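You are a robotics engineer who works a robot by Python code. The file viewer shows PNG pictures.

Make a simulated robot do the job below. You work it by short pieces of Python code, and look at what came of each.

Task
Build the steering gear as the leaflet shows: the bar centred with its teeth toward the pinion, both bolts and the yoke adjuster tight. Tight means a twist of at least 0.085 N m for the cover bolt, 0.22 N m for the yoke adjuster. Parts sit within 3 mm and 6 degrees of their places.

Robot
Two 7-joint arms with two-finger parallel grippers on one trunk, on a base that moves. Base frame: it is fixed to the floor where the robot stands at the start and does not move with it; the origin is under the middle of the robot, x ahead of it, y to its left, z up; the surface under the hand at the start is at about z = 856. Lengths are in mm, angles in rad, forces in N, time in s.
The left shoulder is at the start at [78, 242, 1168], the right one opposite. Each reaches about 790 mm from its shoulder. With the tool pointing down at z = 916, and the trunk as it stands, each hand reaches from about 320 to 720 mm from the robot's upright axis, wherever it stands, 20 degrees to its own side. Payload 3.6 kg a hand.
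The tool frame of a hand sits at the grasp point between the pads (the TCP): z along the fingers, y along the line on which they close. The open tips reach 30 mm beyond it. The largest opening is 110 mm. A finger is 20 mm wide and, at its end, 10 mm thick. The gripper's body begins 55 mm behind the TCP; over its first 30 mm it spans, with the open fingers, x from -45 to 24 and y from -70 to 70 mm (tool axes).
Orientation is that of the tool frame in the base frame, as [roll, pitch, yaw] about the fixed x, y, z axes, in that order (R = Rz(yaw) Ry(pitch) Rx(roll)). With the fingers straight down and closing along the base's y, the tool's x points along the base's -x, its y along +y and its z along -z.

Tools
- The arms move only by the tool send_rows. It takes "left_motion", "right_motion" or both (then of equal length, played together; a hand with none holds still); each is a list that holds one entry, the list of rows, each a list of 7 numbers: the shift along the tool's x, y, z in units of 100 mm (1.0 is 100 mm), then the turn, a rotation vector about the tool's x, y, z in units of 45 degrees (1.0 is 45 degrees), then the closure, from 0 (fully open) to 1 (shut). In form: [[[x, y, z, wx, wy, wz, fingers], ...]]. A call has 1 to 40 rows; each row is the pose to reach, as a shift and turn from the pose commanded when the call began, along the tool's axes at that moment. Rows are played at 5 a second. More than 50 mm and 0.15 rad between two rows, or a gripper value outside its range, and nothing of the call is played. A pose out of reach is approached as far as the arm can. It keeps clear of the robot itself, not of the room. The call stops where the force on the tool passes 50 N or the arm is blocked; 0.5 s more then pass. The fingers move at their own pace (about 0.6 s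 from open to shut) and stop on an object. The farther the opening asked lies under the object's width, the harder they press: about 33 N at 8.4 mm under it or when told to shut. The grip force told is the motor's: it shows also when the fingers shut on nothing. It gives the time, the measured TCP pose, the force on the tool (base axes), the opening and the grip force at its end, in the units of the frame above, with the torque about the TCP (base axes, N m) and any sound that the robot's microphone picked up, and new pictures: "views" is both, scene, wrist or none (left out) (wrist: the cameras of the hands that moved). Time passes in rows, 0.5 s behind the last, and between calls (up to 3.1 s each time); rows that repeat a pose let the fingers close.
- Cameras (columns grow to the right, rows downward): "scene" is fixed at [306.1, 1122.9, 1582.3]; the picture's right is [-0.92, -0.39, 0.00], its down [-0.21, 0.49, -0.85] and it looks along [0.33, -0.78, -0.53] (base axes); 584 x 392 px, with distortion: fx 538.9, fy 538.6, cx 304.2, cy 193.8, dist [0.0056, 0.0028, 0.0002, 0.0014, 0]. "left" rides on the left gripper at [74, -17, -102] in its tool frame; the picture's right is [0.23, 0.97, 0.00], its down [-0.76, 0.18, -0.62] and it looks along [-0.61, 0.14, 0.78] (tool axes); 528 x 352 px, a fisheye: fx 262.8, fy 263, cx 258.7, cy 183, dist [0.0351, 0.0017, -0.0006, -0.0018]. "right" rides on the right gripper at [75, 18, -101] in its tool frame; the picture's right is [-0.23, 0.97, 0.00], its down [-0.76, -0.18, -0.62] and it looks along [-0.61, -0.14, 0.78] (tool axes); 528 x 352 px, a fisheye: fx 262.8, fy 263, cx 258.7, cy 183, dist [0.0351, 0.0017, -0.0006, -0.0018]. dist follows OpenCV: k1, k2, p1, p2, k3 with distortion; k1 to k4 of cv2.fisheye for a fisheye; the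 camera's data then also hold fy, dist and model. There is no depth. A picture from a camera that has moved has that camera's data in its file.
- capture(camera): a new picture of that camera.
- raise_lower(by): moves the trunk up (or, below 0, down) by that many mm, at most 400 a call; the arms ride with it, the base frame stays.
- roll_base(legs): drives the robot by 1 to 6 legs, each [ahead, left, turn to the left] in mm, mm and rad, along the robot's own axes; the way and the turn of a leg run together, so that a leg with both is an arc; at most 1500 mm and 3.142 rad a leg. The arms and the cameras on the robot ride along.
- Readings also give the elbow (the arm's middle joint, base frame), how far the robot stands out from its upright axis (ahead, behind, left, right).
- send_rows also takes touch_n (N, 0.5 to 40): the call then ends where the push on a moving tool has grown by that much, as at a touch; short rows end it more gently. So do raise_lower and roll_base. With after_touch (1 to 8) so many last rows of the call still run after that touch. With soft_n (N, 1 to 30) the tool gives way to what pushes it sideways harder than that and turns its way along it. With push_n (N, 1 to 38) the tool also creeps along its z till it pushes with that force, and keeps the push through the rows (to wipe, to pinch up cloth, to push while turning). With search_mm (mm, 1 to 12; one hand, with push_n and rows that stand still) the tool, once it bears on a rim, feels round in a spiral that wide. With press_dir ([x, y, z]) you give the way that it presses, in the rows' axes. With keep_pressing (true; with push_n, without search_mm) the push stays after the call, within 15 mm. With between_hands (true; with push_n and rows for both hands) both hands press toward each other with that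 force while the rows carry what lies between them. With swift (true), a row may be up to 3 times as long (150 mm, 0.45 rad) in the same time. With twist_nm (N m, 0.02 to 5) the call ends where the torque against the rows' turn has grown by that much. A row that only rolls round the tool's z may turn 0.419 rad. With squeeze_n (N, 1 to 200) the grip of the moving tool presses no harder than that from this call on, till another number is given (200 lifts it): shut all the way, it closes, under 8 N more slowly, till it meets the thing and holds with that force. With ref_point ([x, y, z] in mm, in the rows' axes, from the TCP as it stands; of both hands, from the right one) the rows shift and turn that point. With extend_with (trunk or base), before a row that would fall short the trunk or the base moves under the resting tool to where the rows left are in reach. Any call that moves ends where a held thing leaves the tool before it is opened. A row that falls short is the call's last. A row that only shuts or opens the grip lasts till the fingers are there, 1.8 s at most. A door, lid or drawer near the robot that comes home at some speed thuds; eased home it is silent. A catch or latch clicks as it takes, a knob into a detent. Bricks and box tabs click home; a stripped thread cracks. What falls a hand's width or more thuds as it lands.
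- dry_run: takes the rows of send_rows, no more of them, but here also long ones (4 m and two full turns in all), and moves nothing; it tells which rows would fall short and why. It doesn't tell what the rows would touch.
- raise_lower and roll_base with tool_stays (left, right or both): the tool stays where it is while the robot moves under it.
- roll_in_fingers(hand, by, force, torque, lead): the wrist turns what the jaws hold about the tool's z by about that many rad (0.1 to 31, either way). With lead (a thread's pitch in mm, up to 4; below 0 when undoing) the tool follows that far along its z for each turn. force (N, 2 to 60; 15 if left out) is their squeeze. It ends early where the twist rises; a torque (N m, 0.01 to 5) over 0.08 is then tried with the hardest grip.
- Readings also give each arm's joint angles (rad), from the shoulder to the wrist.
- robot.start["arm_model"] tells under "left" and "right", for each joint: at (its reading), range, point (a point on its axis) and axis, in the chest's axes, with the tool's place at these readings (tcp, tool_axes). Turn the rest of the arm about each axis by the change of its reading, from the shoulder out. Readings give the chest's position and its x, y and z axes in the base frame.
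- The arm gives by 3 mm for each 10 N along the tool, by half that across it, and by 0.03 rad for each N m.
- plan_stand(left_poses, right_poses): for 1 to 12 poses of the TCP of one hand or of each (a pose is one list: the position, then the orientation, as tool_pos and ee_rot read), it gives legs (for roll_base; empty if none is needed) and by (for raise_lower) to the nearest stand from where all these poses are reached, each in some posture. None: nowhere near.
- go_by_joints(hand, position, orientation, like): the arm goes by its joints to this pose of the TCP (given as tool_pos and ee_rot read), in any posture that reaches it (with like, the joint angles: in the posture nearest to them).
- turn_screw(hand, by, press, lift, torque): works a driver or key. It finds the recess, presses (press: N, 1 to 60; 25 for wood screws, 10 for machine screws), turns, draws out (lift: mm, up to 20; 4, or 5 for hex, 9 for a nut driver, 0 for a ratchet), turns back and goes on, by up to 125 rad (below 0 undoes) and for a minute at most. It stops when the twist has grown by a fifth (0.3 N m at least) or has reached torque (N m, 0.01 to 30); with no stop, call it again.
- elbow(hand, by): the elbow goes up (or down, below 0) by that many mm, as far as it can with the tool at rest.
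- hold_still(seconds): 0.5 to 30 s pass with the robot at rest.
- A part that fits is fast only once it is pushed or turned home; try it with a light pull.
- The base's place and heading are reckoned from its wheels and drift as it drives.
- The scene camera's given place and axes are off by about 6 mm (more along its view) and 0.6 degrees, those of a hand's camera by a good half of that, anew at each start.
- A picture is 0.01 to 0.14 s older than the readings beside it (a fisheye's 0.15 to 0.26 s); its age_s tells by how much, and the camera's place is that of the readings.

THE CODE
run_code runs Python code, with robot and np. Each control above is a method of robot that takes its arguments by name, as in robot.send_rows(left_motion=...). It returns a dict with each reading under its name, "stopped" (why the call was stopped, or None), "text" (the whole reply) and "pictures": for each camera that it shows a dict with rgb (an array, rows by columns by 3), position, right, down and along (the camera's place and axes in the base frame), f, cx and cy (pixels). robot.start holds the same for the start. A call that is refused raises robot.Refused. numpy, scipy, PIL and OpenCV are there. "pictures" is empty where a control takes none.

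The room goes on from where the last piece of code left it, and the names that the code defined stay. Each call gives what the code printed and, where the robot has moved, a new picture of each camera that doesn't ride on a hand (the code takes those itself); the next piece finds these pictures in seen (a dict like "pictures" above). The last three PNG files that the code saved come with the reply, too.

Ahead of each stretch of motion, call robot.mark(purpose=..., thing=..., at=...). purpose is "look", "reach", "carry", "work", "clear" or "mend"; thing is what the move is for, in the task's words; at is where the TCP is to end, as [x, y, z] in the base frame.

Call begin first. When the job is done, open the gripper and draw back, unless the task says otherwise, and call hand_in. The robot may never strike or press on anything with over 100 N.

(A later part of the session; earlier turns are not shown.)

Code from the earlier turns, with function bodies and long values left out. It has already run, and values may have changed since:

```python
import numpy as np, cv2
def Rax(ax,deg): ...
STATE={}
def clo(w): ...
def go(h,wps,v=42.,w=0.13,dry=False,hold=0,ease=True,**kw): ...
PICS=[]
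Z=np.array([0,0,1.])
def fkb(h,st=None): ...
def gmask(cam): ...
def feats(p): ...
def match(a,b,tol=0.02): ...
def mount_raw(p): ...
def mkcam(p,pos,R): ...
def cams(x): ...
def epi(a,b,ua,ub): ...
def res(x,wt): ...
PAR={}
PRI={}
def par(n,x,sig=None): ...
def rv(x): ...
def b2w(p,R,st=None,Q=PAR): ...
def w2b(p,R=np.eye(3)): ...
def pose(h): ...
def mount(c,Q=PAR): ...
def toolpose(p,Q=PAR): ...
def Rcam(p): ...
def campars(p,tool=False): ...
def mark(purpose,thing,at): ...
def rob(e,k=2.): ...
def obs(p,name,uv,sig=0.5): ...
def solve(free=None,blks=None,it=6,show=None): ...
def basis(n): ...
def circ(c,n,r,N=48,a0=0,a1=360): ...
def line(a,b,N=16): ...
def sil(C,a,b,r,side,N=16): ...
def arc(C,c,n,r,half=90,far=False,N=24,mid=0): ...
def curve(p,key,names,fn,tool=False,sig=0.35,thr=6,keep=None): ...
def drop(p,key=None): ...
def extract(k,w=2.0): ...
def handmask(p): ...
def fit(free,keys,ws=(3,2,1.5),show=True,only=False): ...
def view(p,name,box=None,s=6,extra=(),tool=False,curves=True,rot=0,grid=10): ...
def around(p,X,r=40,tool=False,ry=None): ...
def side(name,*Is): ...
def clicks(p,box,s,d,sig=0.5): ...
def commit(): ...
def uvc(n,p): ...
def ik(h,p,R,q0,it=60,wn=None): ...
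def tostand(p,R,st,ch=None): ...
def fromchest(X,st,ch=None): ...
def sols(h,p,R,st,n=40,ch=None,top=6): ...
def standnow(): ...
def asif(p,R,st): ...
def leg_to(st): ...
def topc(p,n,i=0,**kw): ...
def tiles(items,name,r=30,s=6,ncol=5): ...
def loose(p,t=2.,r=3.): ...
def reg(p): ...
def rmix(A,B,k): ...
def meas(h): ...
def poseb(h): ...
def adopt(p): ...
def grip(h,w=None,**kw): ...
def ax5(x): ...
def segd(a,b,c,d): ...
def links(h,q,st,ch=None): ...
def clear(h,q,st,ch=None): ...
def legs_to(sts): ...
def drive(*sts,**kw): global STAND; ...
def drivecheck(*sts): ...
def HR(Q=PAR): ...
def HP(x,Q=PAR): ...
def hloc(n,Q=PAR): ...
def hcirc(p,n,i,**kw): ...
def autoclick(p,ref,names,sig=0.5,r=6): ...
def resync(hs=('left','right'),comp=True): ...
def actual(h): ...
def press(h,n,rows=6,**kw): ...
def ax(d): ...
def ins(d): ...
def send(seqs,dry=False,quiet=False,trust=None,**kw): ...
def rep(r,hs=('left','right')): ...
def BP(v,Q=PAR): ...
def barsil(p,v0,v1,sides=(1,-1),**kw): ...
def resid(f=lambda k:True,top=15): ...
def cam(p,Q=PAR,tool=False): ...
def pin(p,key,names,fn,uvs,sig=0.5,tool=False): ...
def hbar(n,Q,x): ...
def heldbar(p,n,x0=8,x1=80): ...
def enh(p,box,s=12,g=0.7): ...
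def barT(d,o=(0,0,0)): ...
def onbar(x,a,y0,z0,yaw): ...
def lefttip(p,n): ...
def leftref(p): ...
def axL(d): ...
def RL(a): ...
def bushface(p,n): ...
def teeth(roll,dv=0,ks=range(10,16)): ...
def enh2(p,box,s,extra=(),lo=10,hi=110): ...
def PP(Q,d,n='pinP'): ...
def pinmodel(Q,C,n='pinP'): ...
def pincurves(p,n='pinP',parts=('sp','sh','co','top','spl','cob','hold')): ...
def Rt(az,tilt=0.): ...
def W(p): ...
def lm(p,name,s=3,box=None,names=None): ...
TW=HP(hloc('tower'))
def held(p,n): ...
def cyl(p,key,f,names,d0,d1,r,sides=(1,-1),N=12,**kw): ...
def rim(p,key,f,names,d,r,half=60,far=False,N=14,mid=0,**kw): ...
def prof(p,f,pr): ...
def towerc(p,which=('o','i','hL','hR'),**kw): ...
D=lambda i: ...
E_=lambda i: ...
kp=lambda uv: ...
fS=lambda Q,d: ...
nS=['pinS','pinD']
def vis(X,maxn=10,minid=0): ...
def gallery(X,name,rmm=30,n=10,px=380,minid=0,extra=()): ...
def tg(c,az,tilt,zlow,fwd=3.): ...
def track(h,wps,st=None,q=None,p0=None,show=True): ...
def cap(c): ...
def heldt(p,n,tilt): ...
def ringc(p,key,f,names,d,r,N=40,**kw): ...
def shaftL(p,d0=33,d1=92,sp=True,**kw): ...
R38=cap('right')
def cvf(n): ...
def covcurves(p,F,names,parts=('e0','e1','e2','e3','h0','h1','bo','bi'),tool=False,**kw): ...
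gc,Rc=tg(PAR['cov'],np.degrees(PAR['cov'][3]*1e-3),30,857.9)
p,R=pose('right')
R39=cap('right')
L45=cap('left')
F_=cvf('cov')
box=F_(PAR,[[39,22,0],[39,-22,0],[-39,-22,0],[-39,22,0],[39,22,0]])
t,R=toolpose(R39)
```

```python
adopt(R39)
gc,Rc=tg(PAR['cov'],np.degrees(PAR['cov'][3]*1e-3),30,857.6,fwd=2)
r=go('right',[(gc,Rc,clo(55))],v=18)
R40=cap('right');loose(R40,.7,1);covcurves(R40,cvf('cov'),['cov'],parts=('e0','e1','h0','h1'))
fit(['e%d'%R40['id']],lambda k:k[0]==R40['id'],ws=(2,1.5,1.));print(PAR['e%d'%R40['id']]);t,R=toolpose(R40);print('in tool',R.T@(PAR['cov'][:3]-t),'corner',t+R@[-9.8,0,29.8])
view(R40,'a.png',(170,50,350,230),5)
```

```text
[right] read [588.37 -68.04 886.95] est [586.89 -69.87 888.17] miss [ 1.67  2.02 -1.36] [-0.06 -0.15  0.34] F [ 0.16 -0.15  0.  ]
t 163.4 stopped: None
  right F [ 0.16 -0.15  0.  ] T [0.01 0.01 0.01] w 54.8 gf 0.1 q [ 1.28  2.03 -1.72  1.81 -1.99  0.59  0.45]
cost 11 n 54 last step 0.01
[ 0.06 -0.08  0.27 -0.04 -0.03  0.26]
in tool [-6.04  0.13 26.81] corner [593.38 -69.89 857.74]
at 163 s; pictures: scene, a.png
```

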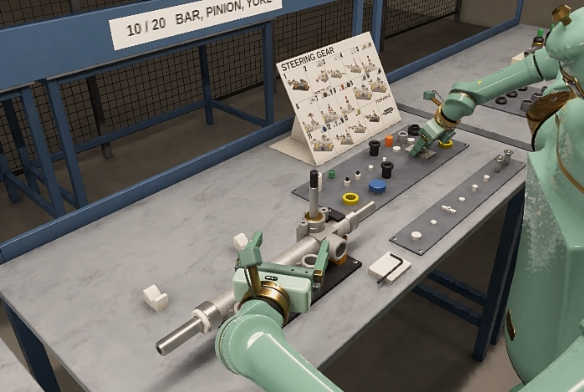

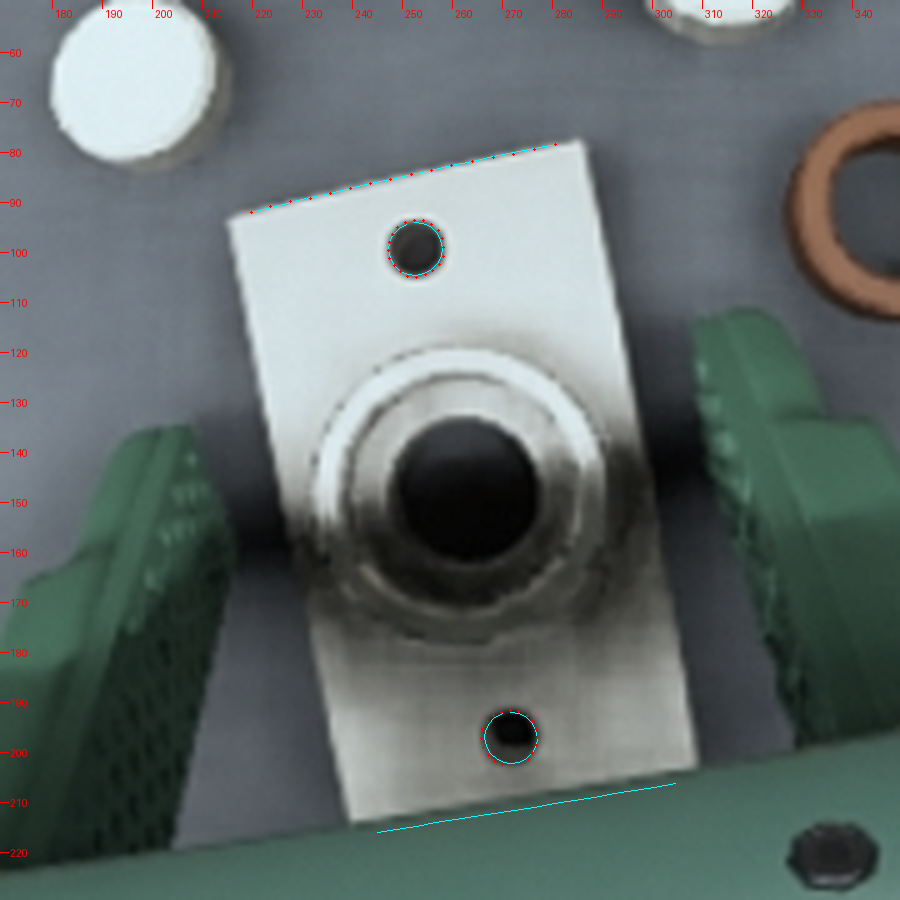

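```python
adopt(R40)
r=grip('right')
w=STATE['right_width']
if 40<w<46:
    hc=np.array([-6.04,0,26.8]);p,R=pose('right');R2=Rt(90+np.degrees(PAR['H'][3]*1e-3),30);PT=fS(PAR,0)
    tgt=PT+[0,0,13]-R2@hc
    mark('carry','cover plate',TW+[0,0,6]-R2@hc)
    r=go('right',[(p+[0,3,55],R,None),(np.array([560,250,1085.]),rmix(R,R2,.6),None),(tgt+[10,-80,12],rmix(R,R2,.95),None),(tgt+[0,-15,8],R2,None),(tgt,R2,None)],v=47,w=.14,hold=1)
R41=cap('right');L46=cap('left')
side('a.png',view(R41,'tmp.jpg',(190,60,340,220),6,extra=[circ(PT,Z,7.5),circ(PAR['holeR'],Z,3.5)]),view(L46,'tmp.jpg',(200,0,310,140),7,extra=[circ(PT,Z,7.5)]))
```

```text
[right] read [587.75 -67.85 888.85] est [587.03 -69.74 888.49] miss [0.83 2.09 0.4 ] [-0.05 -0.11  0.25] F [0.11 0.11 0.24]
t 164.3 stopped: None
  right F [-0.48  0.14  0.4 ] T [ 0.   -0.01  0.03] w 43.5 gf 33.1 q [ 1.28  2.03 -1.71  1.81 -1.99  0.59  0.45]
  [right] read [ 471.3   516.21 1130.8 ] est [ 471.31  515.6  1130.68] miss [-0.    0.88  0.17] [-0.08  0.07  0.14] F [ 0.57 -0.1  -0.7 ]
t 168.3 stopped: None
  right F [ 0.57 -0.1  -0.7 ] T [-0.   -0.02  0.01] w 43.5 gf 33.4 q [ 1.6   0.69 -0.96  1.83 -2.24  1.93 -0.5 ]
at 168 s; pictures: scene, a.png
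```

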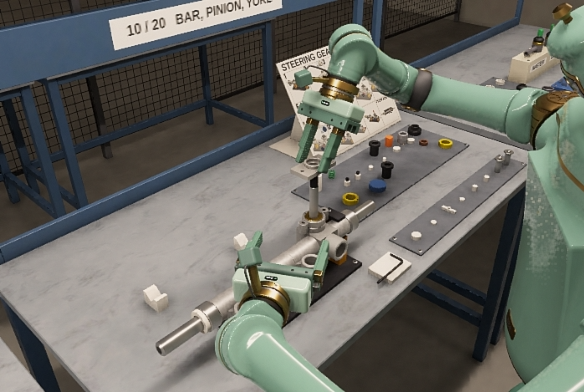

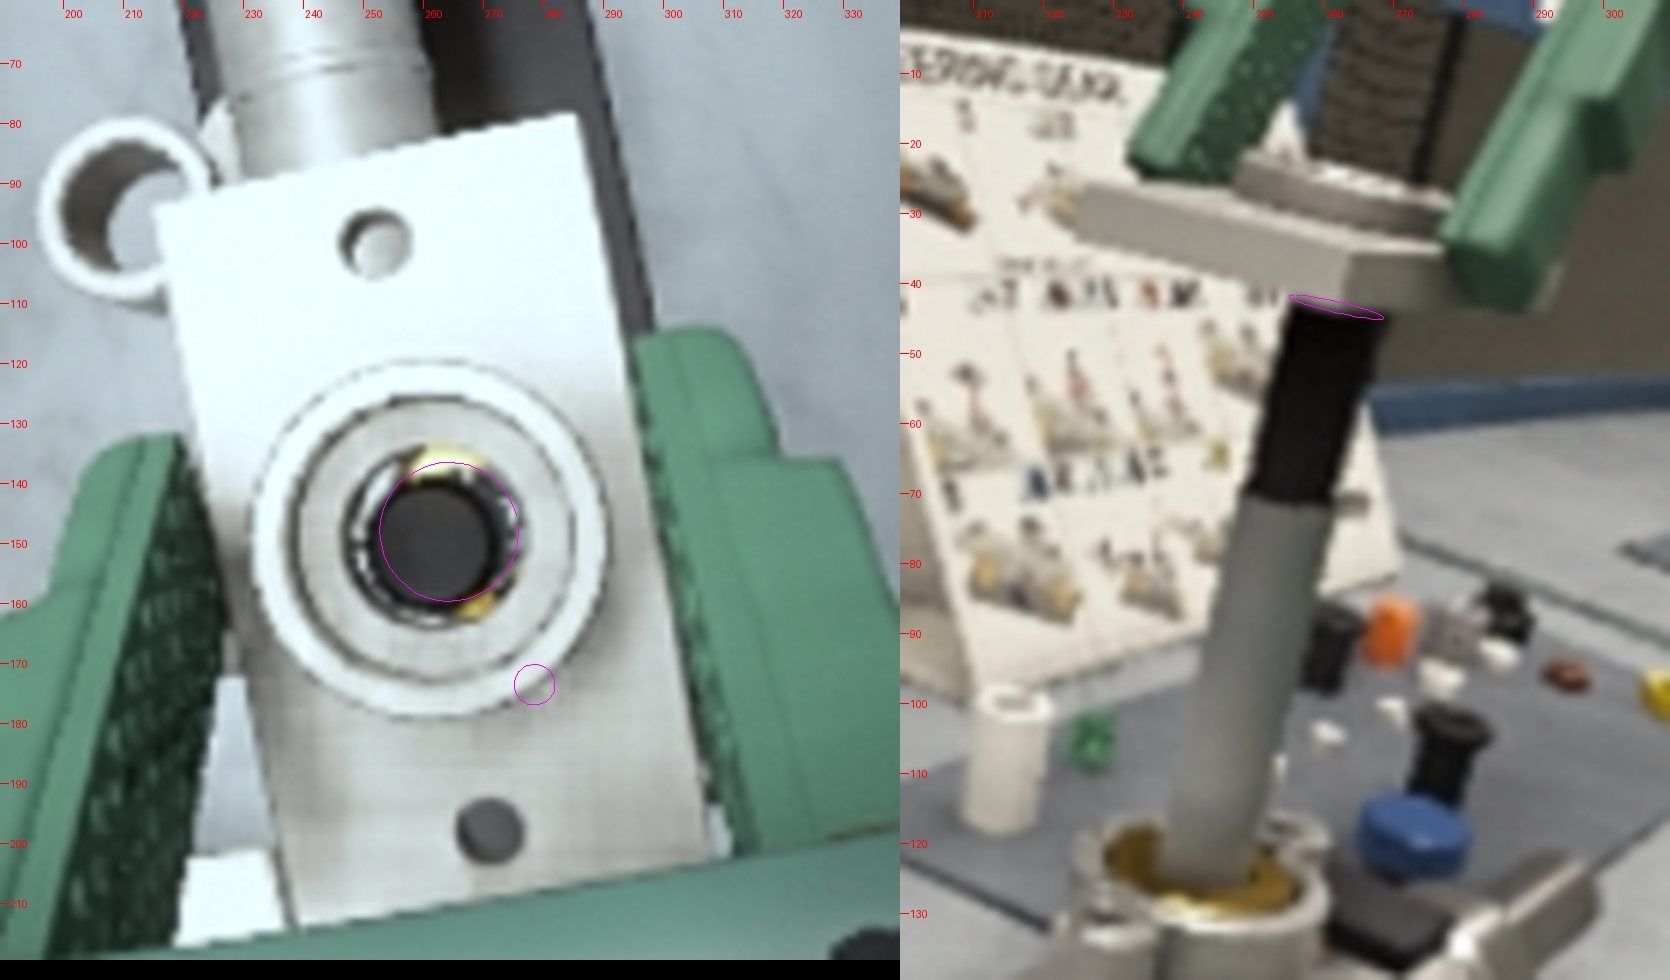

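```python
par('hC',[-6.04,0,26.8,0,0,0],[.7,.4,.7,8,15,8])
t_=np.radians(30);MC=np.array([[np.cos(t_),0,np.sin(t_)],[0,-1,0],[np.sin(t_),0,-np.cos(t_)]]).T   # cover axes in tool frame
def lC(Q,X): return Q['hC'][:3]+np.array(X,float)@(MC@rv(Q['hC'][3:])).T
def wC(p):
    def F(Q,X):
        t,R=toolpose(p,Q);return t+lC(Q,X)@R.T
    return F
covcurves(R41,lC,['hC'],parts=('e0','h0','h1','ci'),tool=True)
for i,s in((2,1),(3,-1)): curve(R41,'cov_e%d'%i,['hC','covD'],lambda Q,C,s=s:lC(Q,line([-30,s*Q['covD'][1],0],[25,s*Q['covD'][1],0],20)),tool=True)
loose(R41,2,1.5);topc(R41,'eye1',0,keep=lambda uv:(uv[:,0]<212)|(uv[:,1]<88));topc(R41,'eye1',1,keep=lambda uv:(uv[:,0]<212)|(uv[:,1]<88))
pin(R41,'ptop',nS,lambda Q,C:circ(fS(Q,0),Z,7.3,80),[(190+x/6-.5,60+y/6-.5) for x,y in((372,545),(440,612),(435,478),(478,595),(390,590))])
fit(['hC','covD','e%d'%R41['id']],lambda k:k[0]==R41['id'],ws=(2,1.5,1))
F=wC(R41);print(PAR['e%d'%R41['id']],F(PAR,[[0,0,-6],[30.1,0,-6],[-30.1,0,-6]]),fS(PAR,0),PAR['holeL'],PAR['holeR'])
ol=[[39,22,0],[39,-22,0],[-39,-22,0],[-39,22,0],[39,22,0]]
side('a.png',view(R41,'tmp.jpg',(190,60,340,220),6,extra=[circ(PT,Z,7.5)]),view(L46,'tmp.jpg',(210,10,310,80),9,extra=[F(PAR,ol),F(PAR,np.array(ol)-[0,0,6])]))
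```

```text
cost 168 n 1002 last step 0.01
  hC [-6.43 -0.34 26.71 -3.69  1.76 -5.19] +- [0.14 0.05 0.24 7.28 9.31 2.15]
  covD [39.17 22.04 30.14  3.4  16.98  6.21 13.65  9.37] +- [0.04 0.03 0.06 0.04 0.07 0.11 0.07 0.06]
[ 1.57  1.06 -0.71  0.28 -2.12 -1.3 ] [[ 472.51  524.41 1097.62]
 [ 472.26  554.5  1097.55]
 [ 472.75  494.31 1097.69]] [ 471.21  523.5  1091.39] [470.3  553.96 991.77] [471.05 493.66 991.78]
at 168 s; pictures: a.png
```

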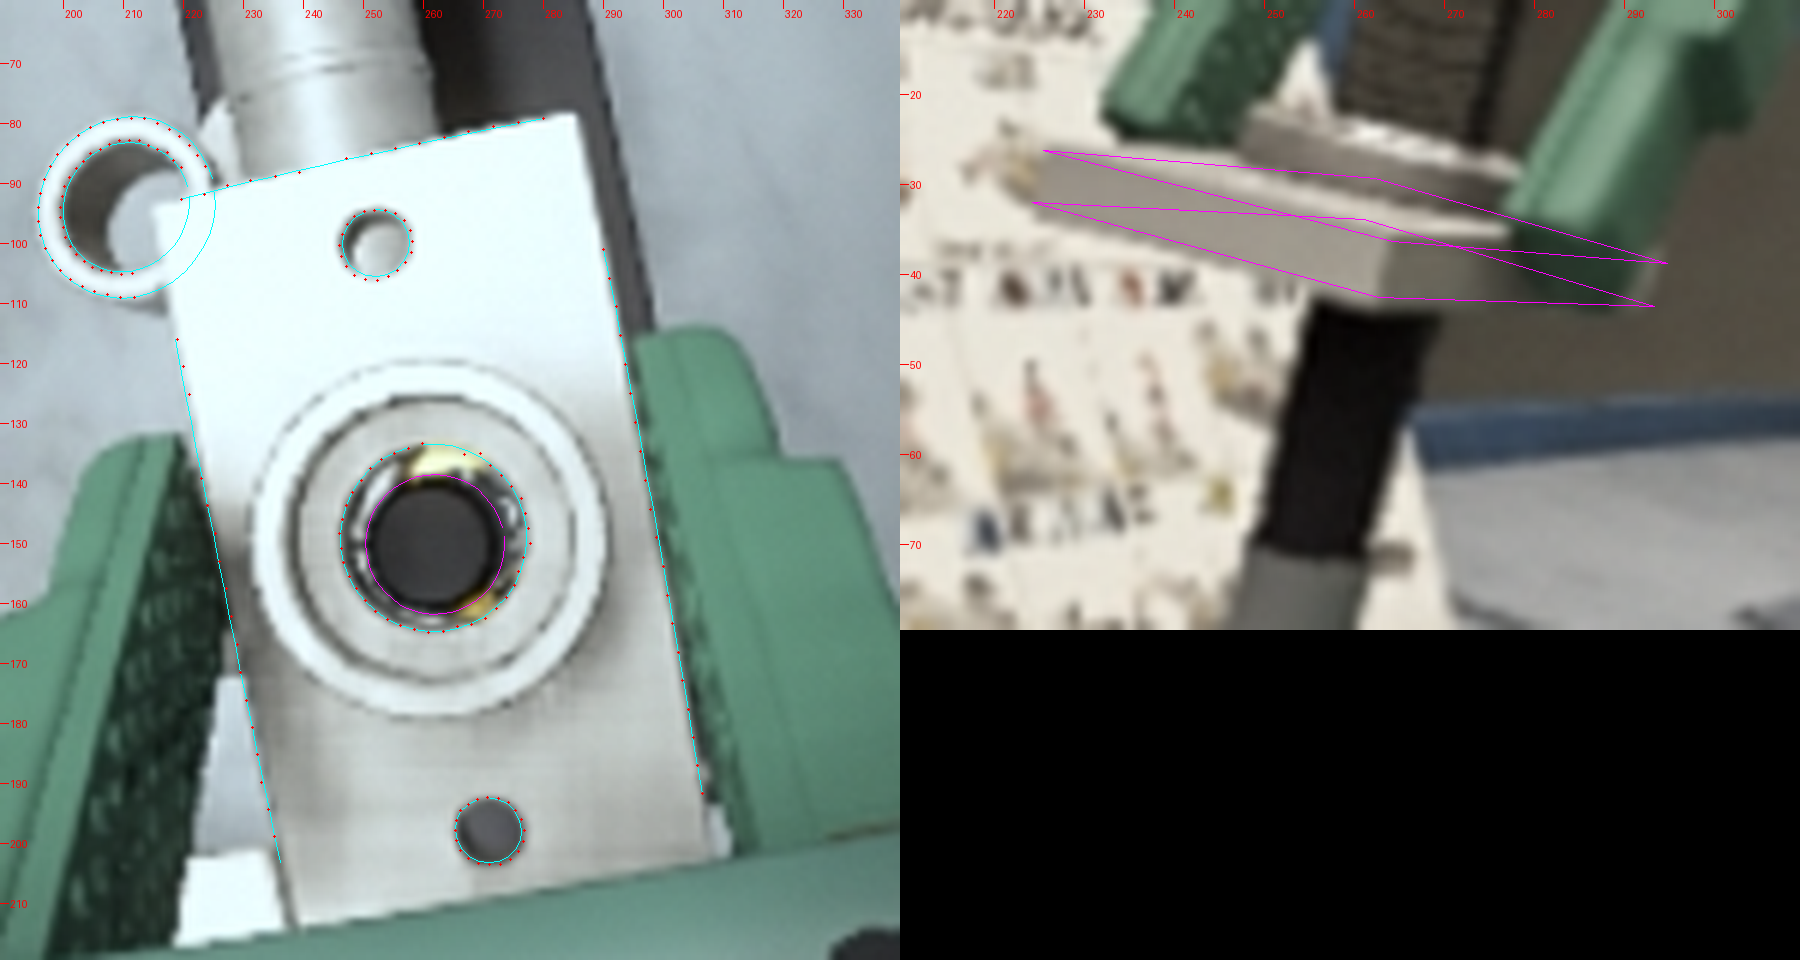

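```python
adopt(R41);p,R=pose('right');b=F(PAR,[0,0,0])
R2=Rax(Z,0.25)@R
d=(fS(PAR,0)-b)*[1,1,0];d2=(PAR['tower']+[0.,0.4,0]-b)*[1,1,0];print(d,d2)
r=go('right',[(p+d+[0,0,-4],R,None),(p+d+[0,0,-35],R2,None),(p+d2+[0,0,1001-b[2]],R2,None)],v=5,ease=False,touch_n=5)
R42=cap('right');L47=cap('left')
F=wC(R42);print(F(PAR,[0,0,0]))
side('a.png',view(R42,'tmp.jpg',(190,60,340,220),6,extra=[circ(PAR['holeL'],Z,3.5),circ(PAR['holeR'],Z,3.5)]),view(L47,'tmp.jpg',(195,60,295,160),9))
```

```text
[-1.27 -0.92 -0.  ] [-1.75 -0.24 -0.  ]
  [right] read [ 469.86  514.72 1093.79] est [ 471.6   515.76 1093.79] miss [-1.28 -1.6  66.45] [ 0.12  0.1  -0.09] F [-0.97 -0.26 -1.4 ]
t 170.7 stopped: stopped in row 9 (right hand): the force on the tool changed by as much as was asked; the commanded pose now lies on the row's line, as far along as the tool got
  right F [-0.97 -0.26 -1.4 ] T [ 0.    0.02 -0.03] w 43.5 gf 33.1 q [ 1.51  0.72 -0.97  1.89 -2.26  1.86 -0.46]
[ 471.16  523.52 1067.44]
at 171 s; pictures: scene, a.png
```

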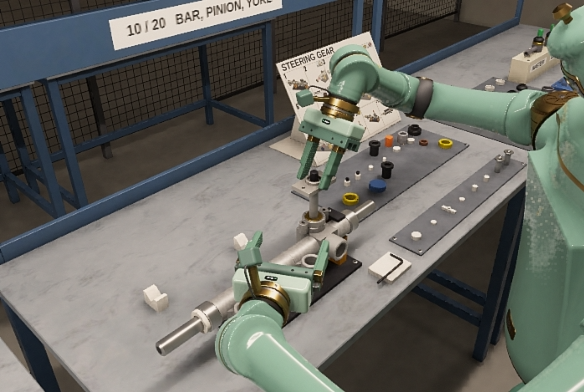

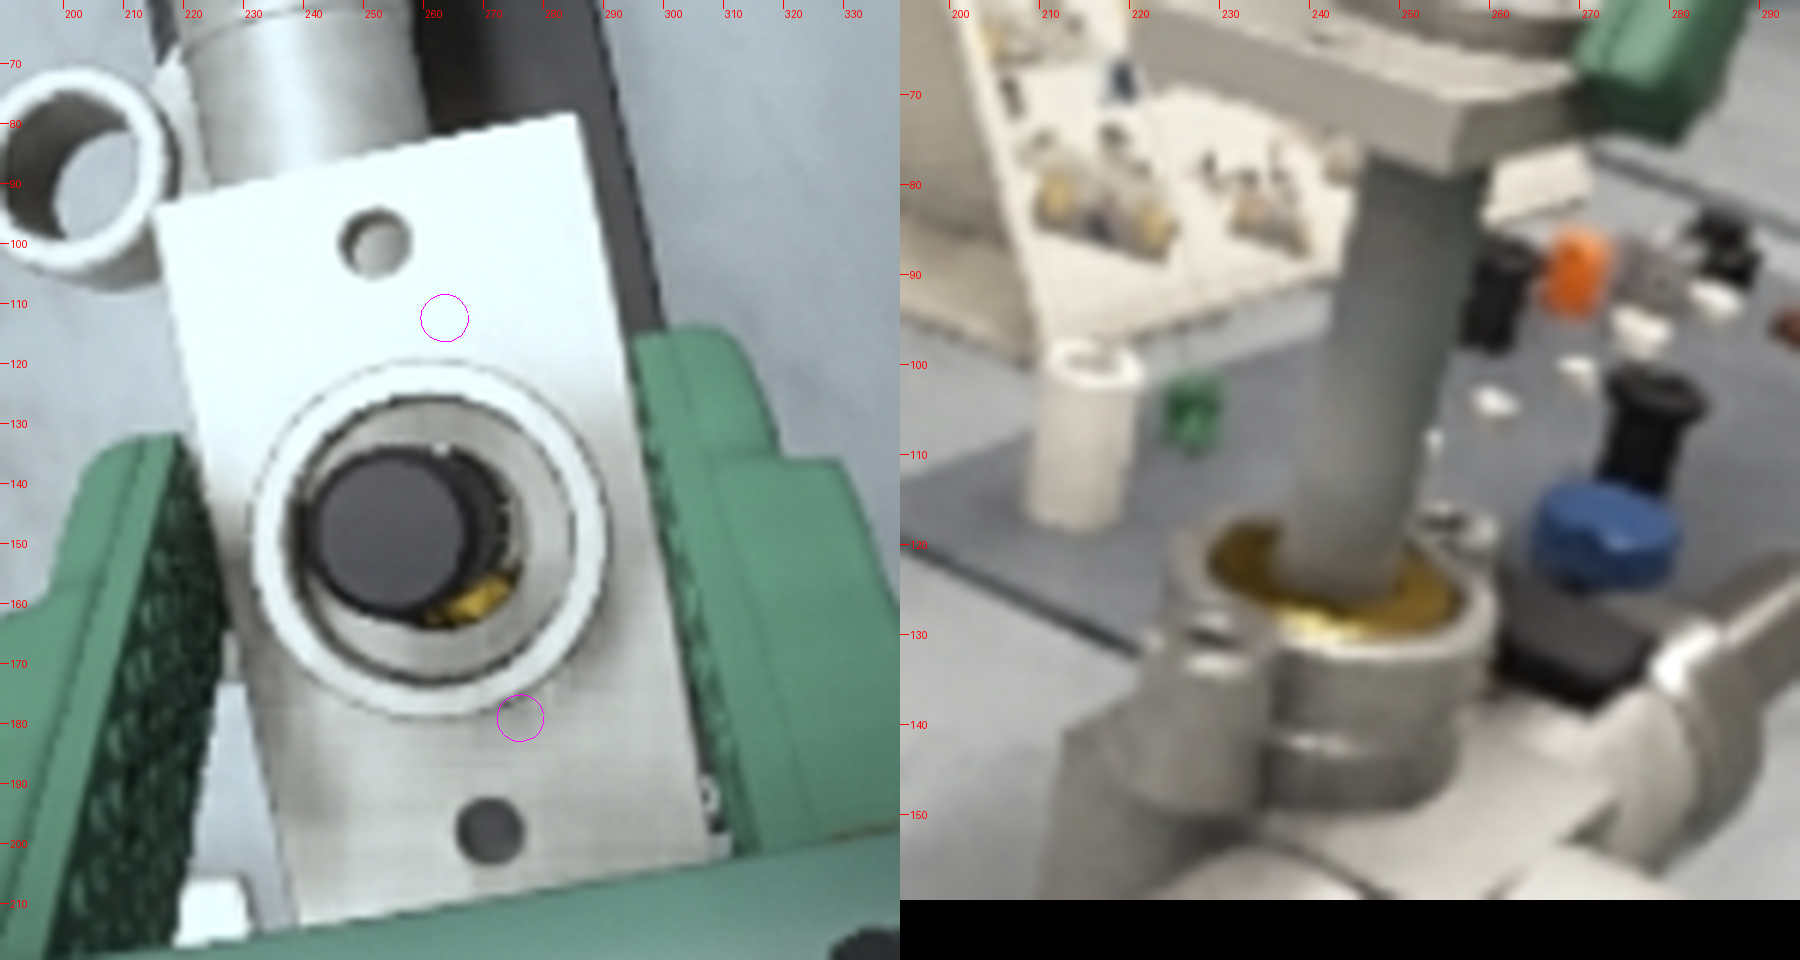

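```python
loose(R42,1.5,1.2)
covcurves(R42,lC,['hC'],parts=('e0','h0','h1'),tool=True)
topc(R42,'eye1',0,keep=lambda uv:(uv[:,0]<212)|(uv[:,1]<88));topc(R42,'eye1',1,keep=lambda uv:(uv[:,0]<212)|(uv[:,1]<88))
par('rpt',[6.0],[.5]);curve(R42,'ptop',nS+['rpt'],lambda Q,C:circ(fS(Q,0),Z,Q['rpt'][0],30),thr=3)
PRI['pinS'][0][:]=PAR['pinS'];PRI['pinS'][1][:]=[.5,.5,.3,4,4]
fit(['hC','rpt','e%d'%R42['id']],lambda k:k[0]==R42['id'],ws=(3,2,1))
print(PAR['e%d'%R42['id']],F(PAR,[0,0,-6.5]),fS(PAR,30.6))
view(R42,'a.png',(230,120,295,180),15,extra=[circ(fS(PAR,30.6),Z,8.35),F(PAR,circ([0,0,-6.5],Z,9.)),F(PAR,circ([0,0,0],Z,9.37))])
```

```text
cost 68 n 280 last step 0.01
  hC [-6.37 -0.32 26.56 -3.99 -0.31 -4.74] +- [0.11 0.04 0.18 6.92 8.54 1.86]
  rpt [6.7] +- [0.08]
[ 1.38 -0.58  1.45  1.18 -0.75 -0.97] [ 472.63  522.96 1062.55] [ 471.15  523.6  1060.79]
at 171 s; pictures: a.png
```

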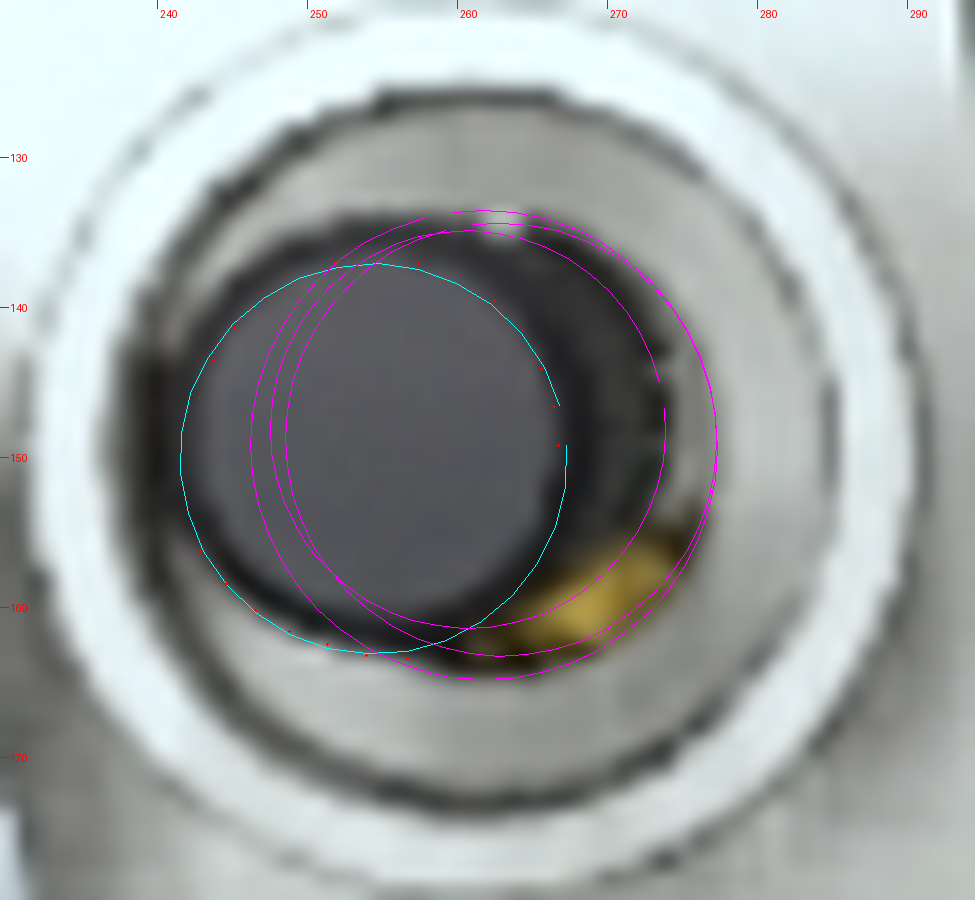

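```python
PAR['rpt'][:]=6.0;PRI['rpt'][0][:]=6.0;PRI['rpt'][1][:]=.2
PAR['e%d'%R42['id']][1]-=0.85
curve(R42,'ptop2',nS,lambda Q,C:circ(fS(Q,1.5),Z,7.5,40),keep=lambda uv:(uv[:,0]<254)&(np.abs(uv[:,1]-148)>7))
fit(['hC','rpt','e%d'%R42['id']],lambda k:k[0]==R42['id'],ws=(1,1,1))
print(PAR['e%d'%R42['id']],F(PAR,[0,0,-6.5]),fS(PAR,30.6))
side('a.png',view(R42,'tmp.jpg',(230,120,295,180),15,extra=[circ(fS(PAR,30.6),Z,8.35),F(PAR,circ([0,0,0],Z,9.37))]),view(L47,'tmp.jpg',(210,40,290,140),9,extra=[F(PAR,ol),F(PAR,np.array(ol)-[0,0,6.5])]+prof(L47,fS,[(0,30.6,7.5),(30.6,100,8.35)])))
```

```text
cost 57 n 281 last step 0.01
  hC [-6.37 -0.32 26.56 -3.99 -0.32 -4.74] +- [0.11 0.04 0.18 6.92 8.54 1.86]
  rpt [6.16] +- [0.06]
cost 65 n 293 last step 0.01
  hC [-6.37 -0.32 26.56 -3.99 -0.31 -4.74] +- [0.11 0.04 0.18 6.92 8.54 1.86]
  rpt [6.2] +- [0.06]
cost 68 n 296 last step 0.02
  hC [-6.37 -0.32 26.56 -3.99 -0.32 -4.74] +- [0.11 0.04 0.18 6.92 8.54 1.86]
  rpt [6.2] +- [0.06]
[ 1.25 -1.3   2.04  2.44 -1.56 -2.01] [ 472.53  522.28 1063.16] [ 471.15  523.6  1060.79]
at 171 s; pictures: a.png
```

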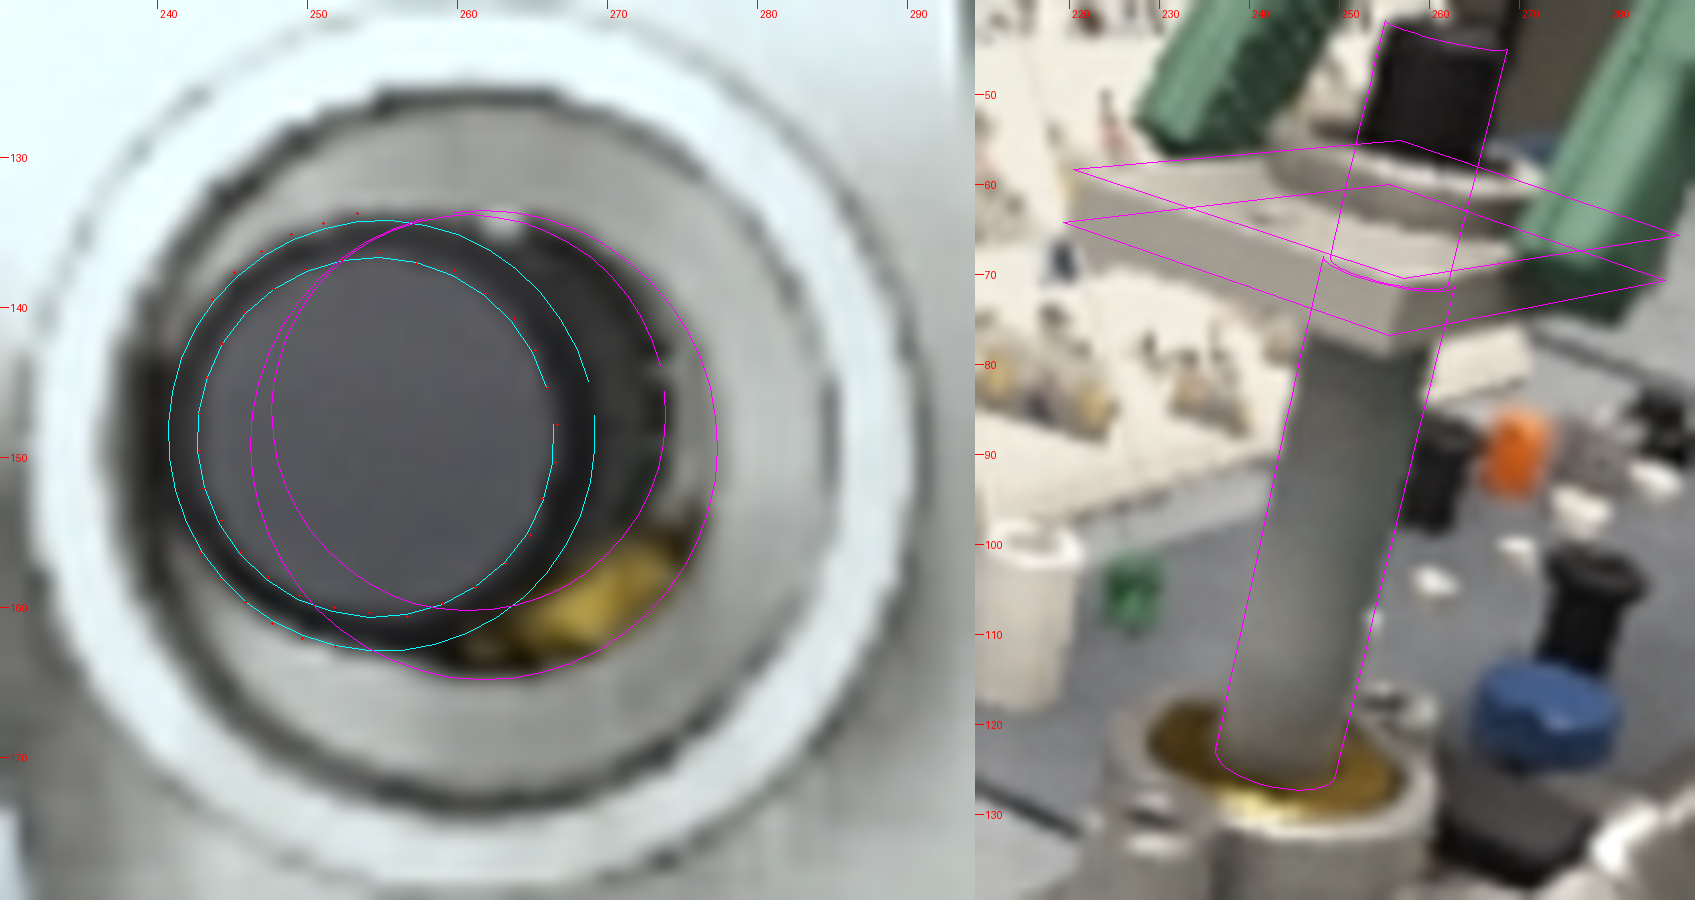

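```python
adopt(R42);p,R=pose('right');b=F(PAR,[0,0,0])-[0,0,.8]
d=np.array([-1.2,1.2,0]);d2=d+[-0.5,0.4,0]
r=go('right',[(p+d+[0,0,.5],R,None),(p+d+[0,0,-6],R,None),(p+d2+[0,0,1001.5-b[2]],R,None)],v=5,ease=False,touch_n=6)
R43=cap('right');L48=cap('left')
F=wC(R43);print(F(PAR,[0,0,0]))
side('a.png',view(R43,'tmp.jpg',(190,60,340,220),6,extra=[circ(PAR['holeL'],Z,3.5),circ(PAR['holeR'],Z,3.5)]),view(L48,'tmp.jpg',(195,60,295,160),9))
```

```text
[right] read [ 468.39  516.37 1026.5 ] est [ 470.87  516.09 1028.28] miss [-2.75  0.34 -1.98] [-0.01  0.19  0.03] F [ 0.43  0.27 -1.5 ]
t 173.8 stopped: None
  right F [ 0.43  0.27 -1.5 ] T [ 0.02 -0.02  0.  ] w 43.5 gf 33.2 q [ 1.35  0.74 -1.    1.94 -2.32  1.72 -0.42]
[ 470.49  523.9  1002.1 ]
at 174 s; pictures: scene, a.png
```

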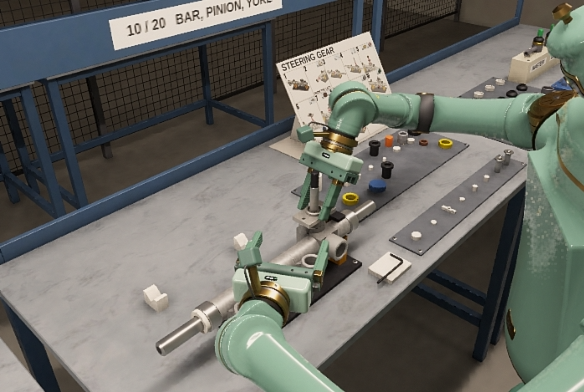

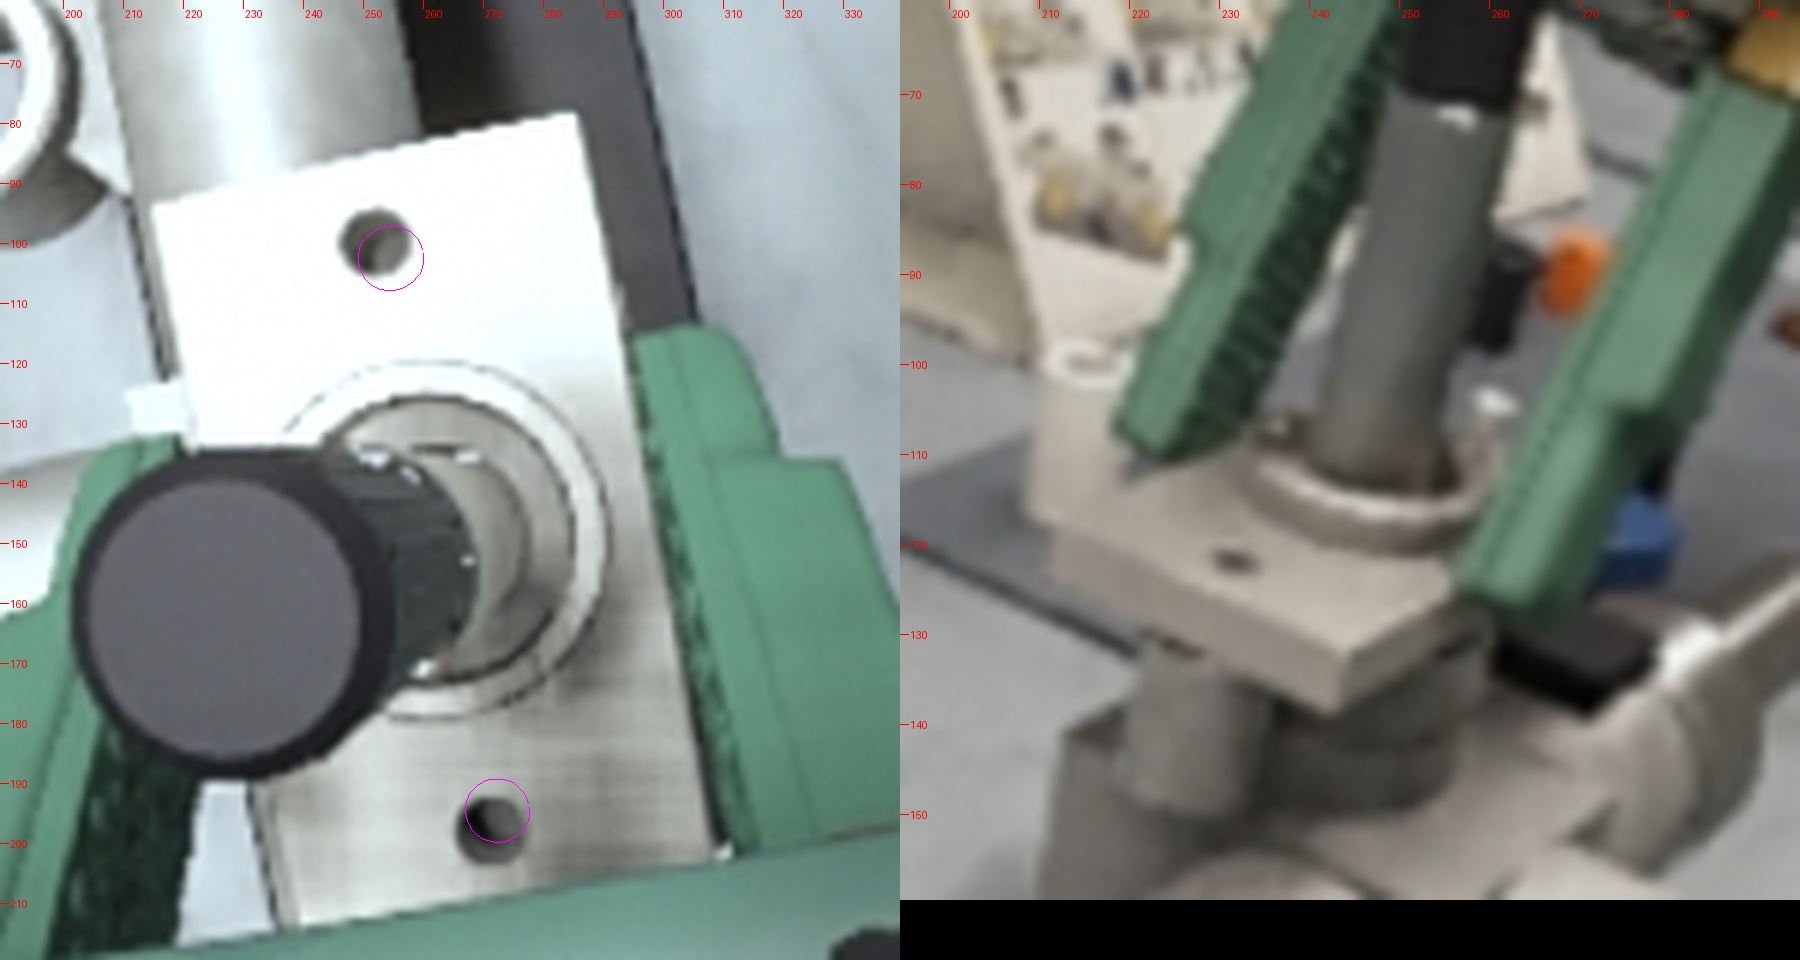

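```python
loose(R43,1.5,1.5)
covcurves(R43,lC,['hC'],parts=('e0','h0','h1'),tool=True)
for p_ in (R38,R43):
    topc(p_,'eye1',0);topc(p_,'eye1',1)
    for s in (1,-1): curve(p_,'tube%d'%s,['H','rtube'],lambda Q,C,s=s:sil(C,HP([0,45,0],Q),HP([0,90,0],Q),Q['rtube'][0],s,16))
    n='pt%d'%p_['id'];par(n,[471.1,523.6,1091.4],[1.5,1.5,.3])
    curve(p_,'ptop',[n,'rpt'],lambda Q,C,n=n:circ(Q[n],Z,Q['rpt'][0],40),thr=3)
ids=(R38['id'],R43['id'])
fit(['hC','eye1','rtube']+['e%d'%i for i in ids]+['pt%d'%i for i in ids],lambda k:k[0] in ids,ws=(3,2,1.5,1))
print(PAR['e%d'%R38['id']],PAR['e%d'%R43['id']]);print(F(PAR,[[0,0,0],[30.14,0,0],[-30.14,0,0]]),PAR['holeL'],PAR['holeR'])
side('a.png',view(R38,'tmp.jpg',(140,10,330,215),4.8),view(R43,'tmp.jpg',(140,10,330,215),4.8))
side('b.png',*[view(R43,'tmp.jpg',around(R43,PAR[n],11),30,extra=[circ(PAR[n],Z,3.4)],curves=False) for n in('holeL','holeR')])
```

```text
cost 433 n 1496 last step 0.01
  hC [-6.3  -0.3  26.45 -3.67 -0.86 -4.43] +- [0.1  0.04 0.16 6.72 8.22 1.67]
  eye1 [408.91 597.88 960.03] +- [0.04 0.05 0.05]
  rtube [20.44] +- [0.05]
  pt110 [ 472.02  522.97 1091.42] +- [0.2  0.18 0.29]
  pt119 [ 471.66  525.2  1091.47] +- [0.28 0.27 0.29]
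[ 0.34 -0.58 -0.42 -0.22 -0.02  0.33] [-1.44  0.94  0.36  0.06 -0.19 -0.45]
[[ 469.08  524.83 1002.6 ]
 [ 468.75  554.97 1002.68]
 [ 469.41  494.7  1002.52]] [470.3  553.96 991.77] [471.05 493.66 991.78]
at 174 s; pictures: a.png, b.png
```

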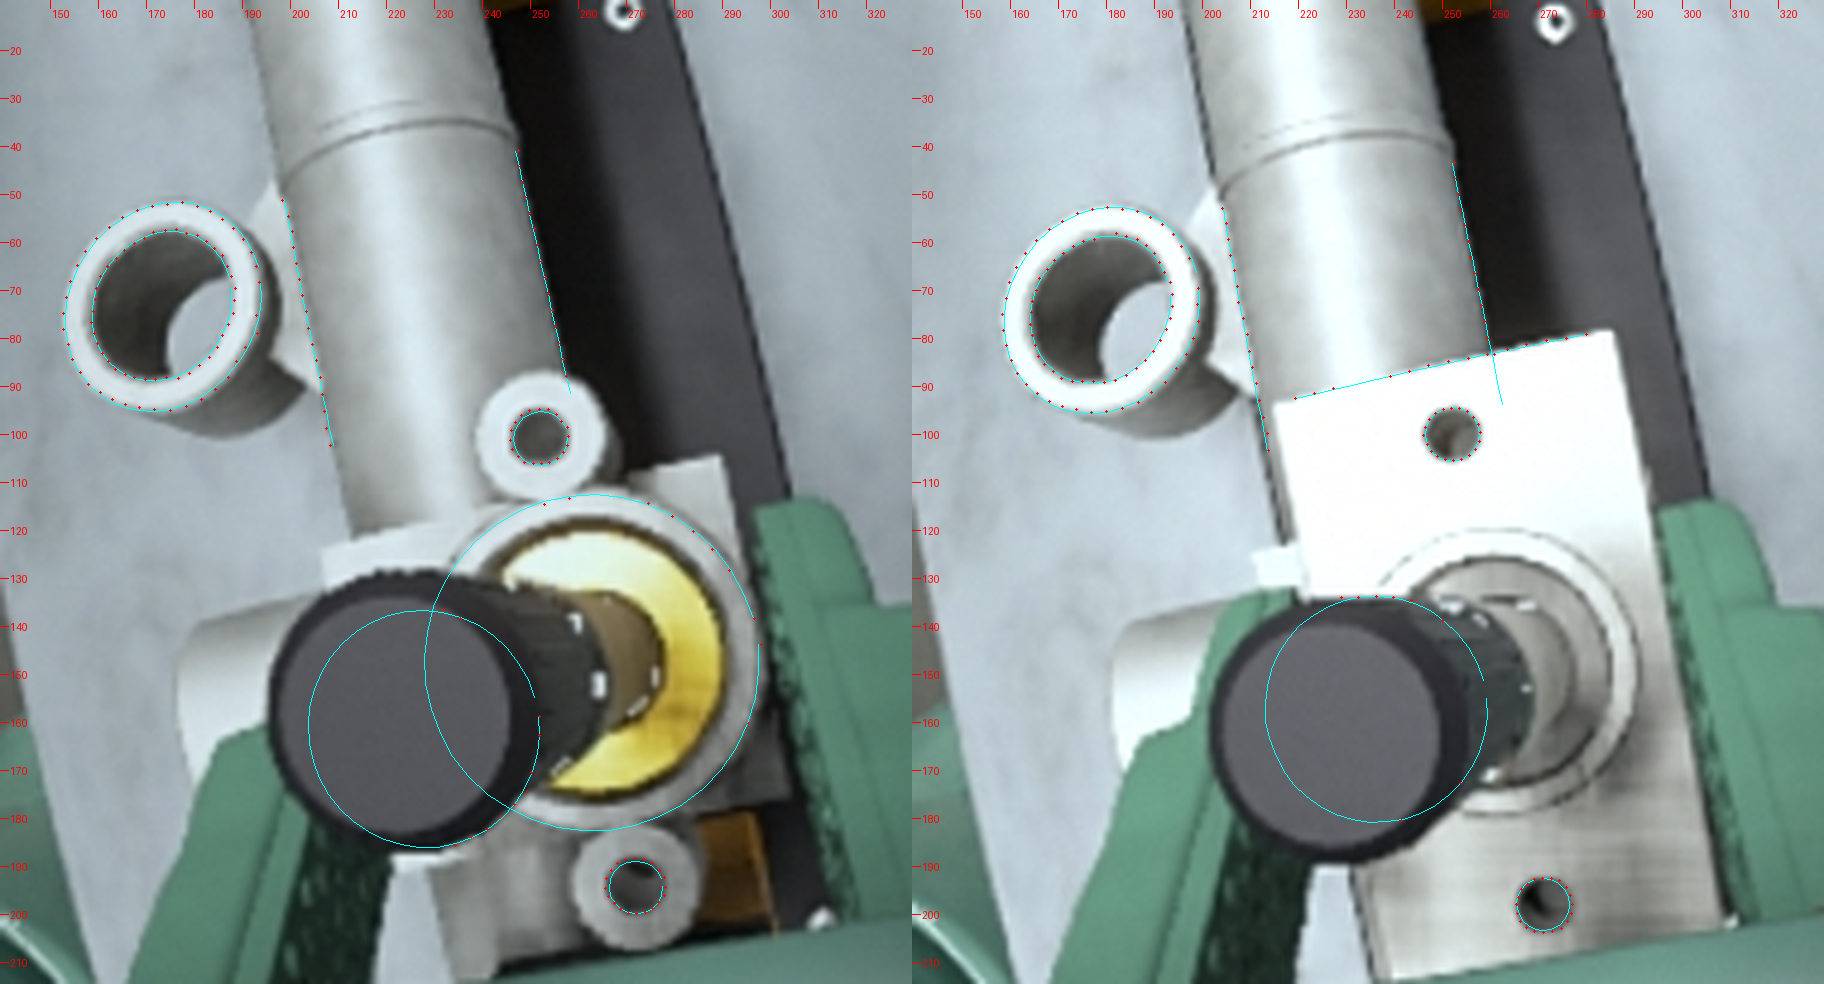

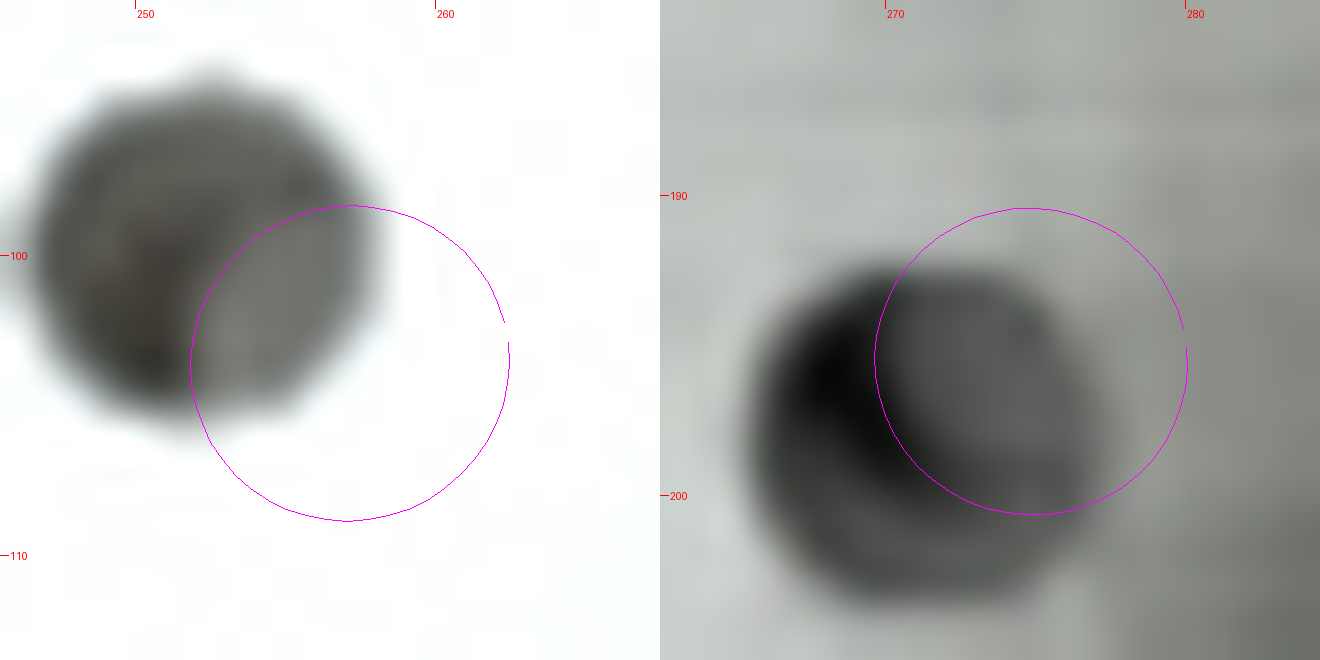

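```python
for i in ids: drop(PICS[i],'ptop')
adopt(R43);p,R=pose('right');R2=Rax(Z,0.08)@R
d=np.array([1.5,-0.95,0])
r=go('right',[(p+d+[0,0,-1],R2,None),(p+d+[0,0,-9],R2,None)],v=2,ease=False,touch_n=6)
R44=cap('right');L49=cap('left');F=wC(R44)
loose(R44,1.5,1.5);covcurves(R44,lC,['hC'],parts=('e0','h0','h1'),tool=True);topc(R44,'eye1',0);topc(R44,'eye1',1)
for s in (1,-1): curve(R44,'tube%d'%s,['H','rtube'],lambda Q,C,s=s:sil(C,HP([0,45,0],Q),HP([0,90,0],Q),Q['rtube'][0],s,16))
fit(['hC','e%d'%R44['id']],lambda k:k[0]==R44['id'],ws=(3,2,1.5,1))
print(PAR['e%d'%R44['id']]);print(F(PAR,[[0,0,0],[30.14,0,0],[-30.14,0,0]]),PAR['holeL'],PAR['holeR'])
side('a.png',view(R44,'tmp.jpg',(140,40,330,215),5),view(L49,'tmp.jpg',(195,80,285,160),10))
side('b.png',*[view(R44,'tmp.jpg',around(R44,PAR[n],11),30,extra=[circ(PAR[n],Z,3.4)],curves=False) for n in('holeL','holeR')])
```

```text
[right] read [ 469.06  515.23 1025.19] est [ 470.93  516.08 1025.19] miss [-1.89 -0.81  5.56] [0.27 0.01 0.45] F [-0.05  0.41  1.9 ]
t 175.2 stopped: stopped in row 4 (right hand): the force on the tool changed by as much as was asked; the commanded pose now lies on the row's line, as far along as the tool got
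  right F [-0.05  0.41  1.9 ] T [ 0.05 -0.02  0.07] w 43.5 gf 33.5 q [ 1.35  0.74 -1.    1.93 -2.31  1.71 -0.44]
cost 90 n 395 last step 0.01
  hC [-6.28 -0.29 26.39 -3.98  0.48 -4.04] +- [0.1  0.04 0.15 6.53 7.92 1.54]
[-0.49 -0.13  1.21 -0.16 -0.34  0.18]
[[ 470.1   523.75 1000.42]
 [ 469.71  553.88 1000.46]
 [ 470.49  493.61 1000.39]] [470.3  553.96 991.77] [471.05 493.66 991.78]
at 175 s; pictures: scene, a.png, b.png
```

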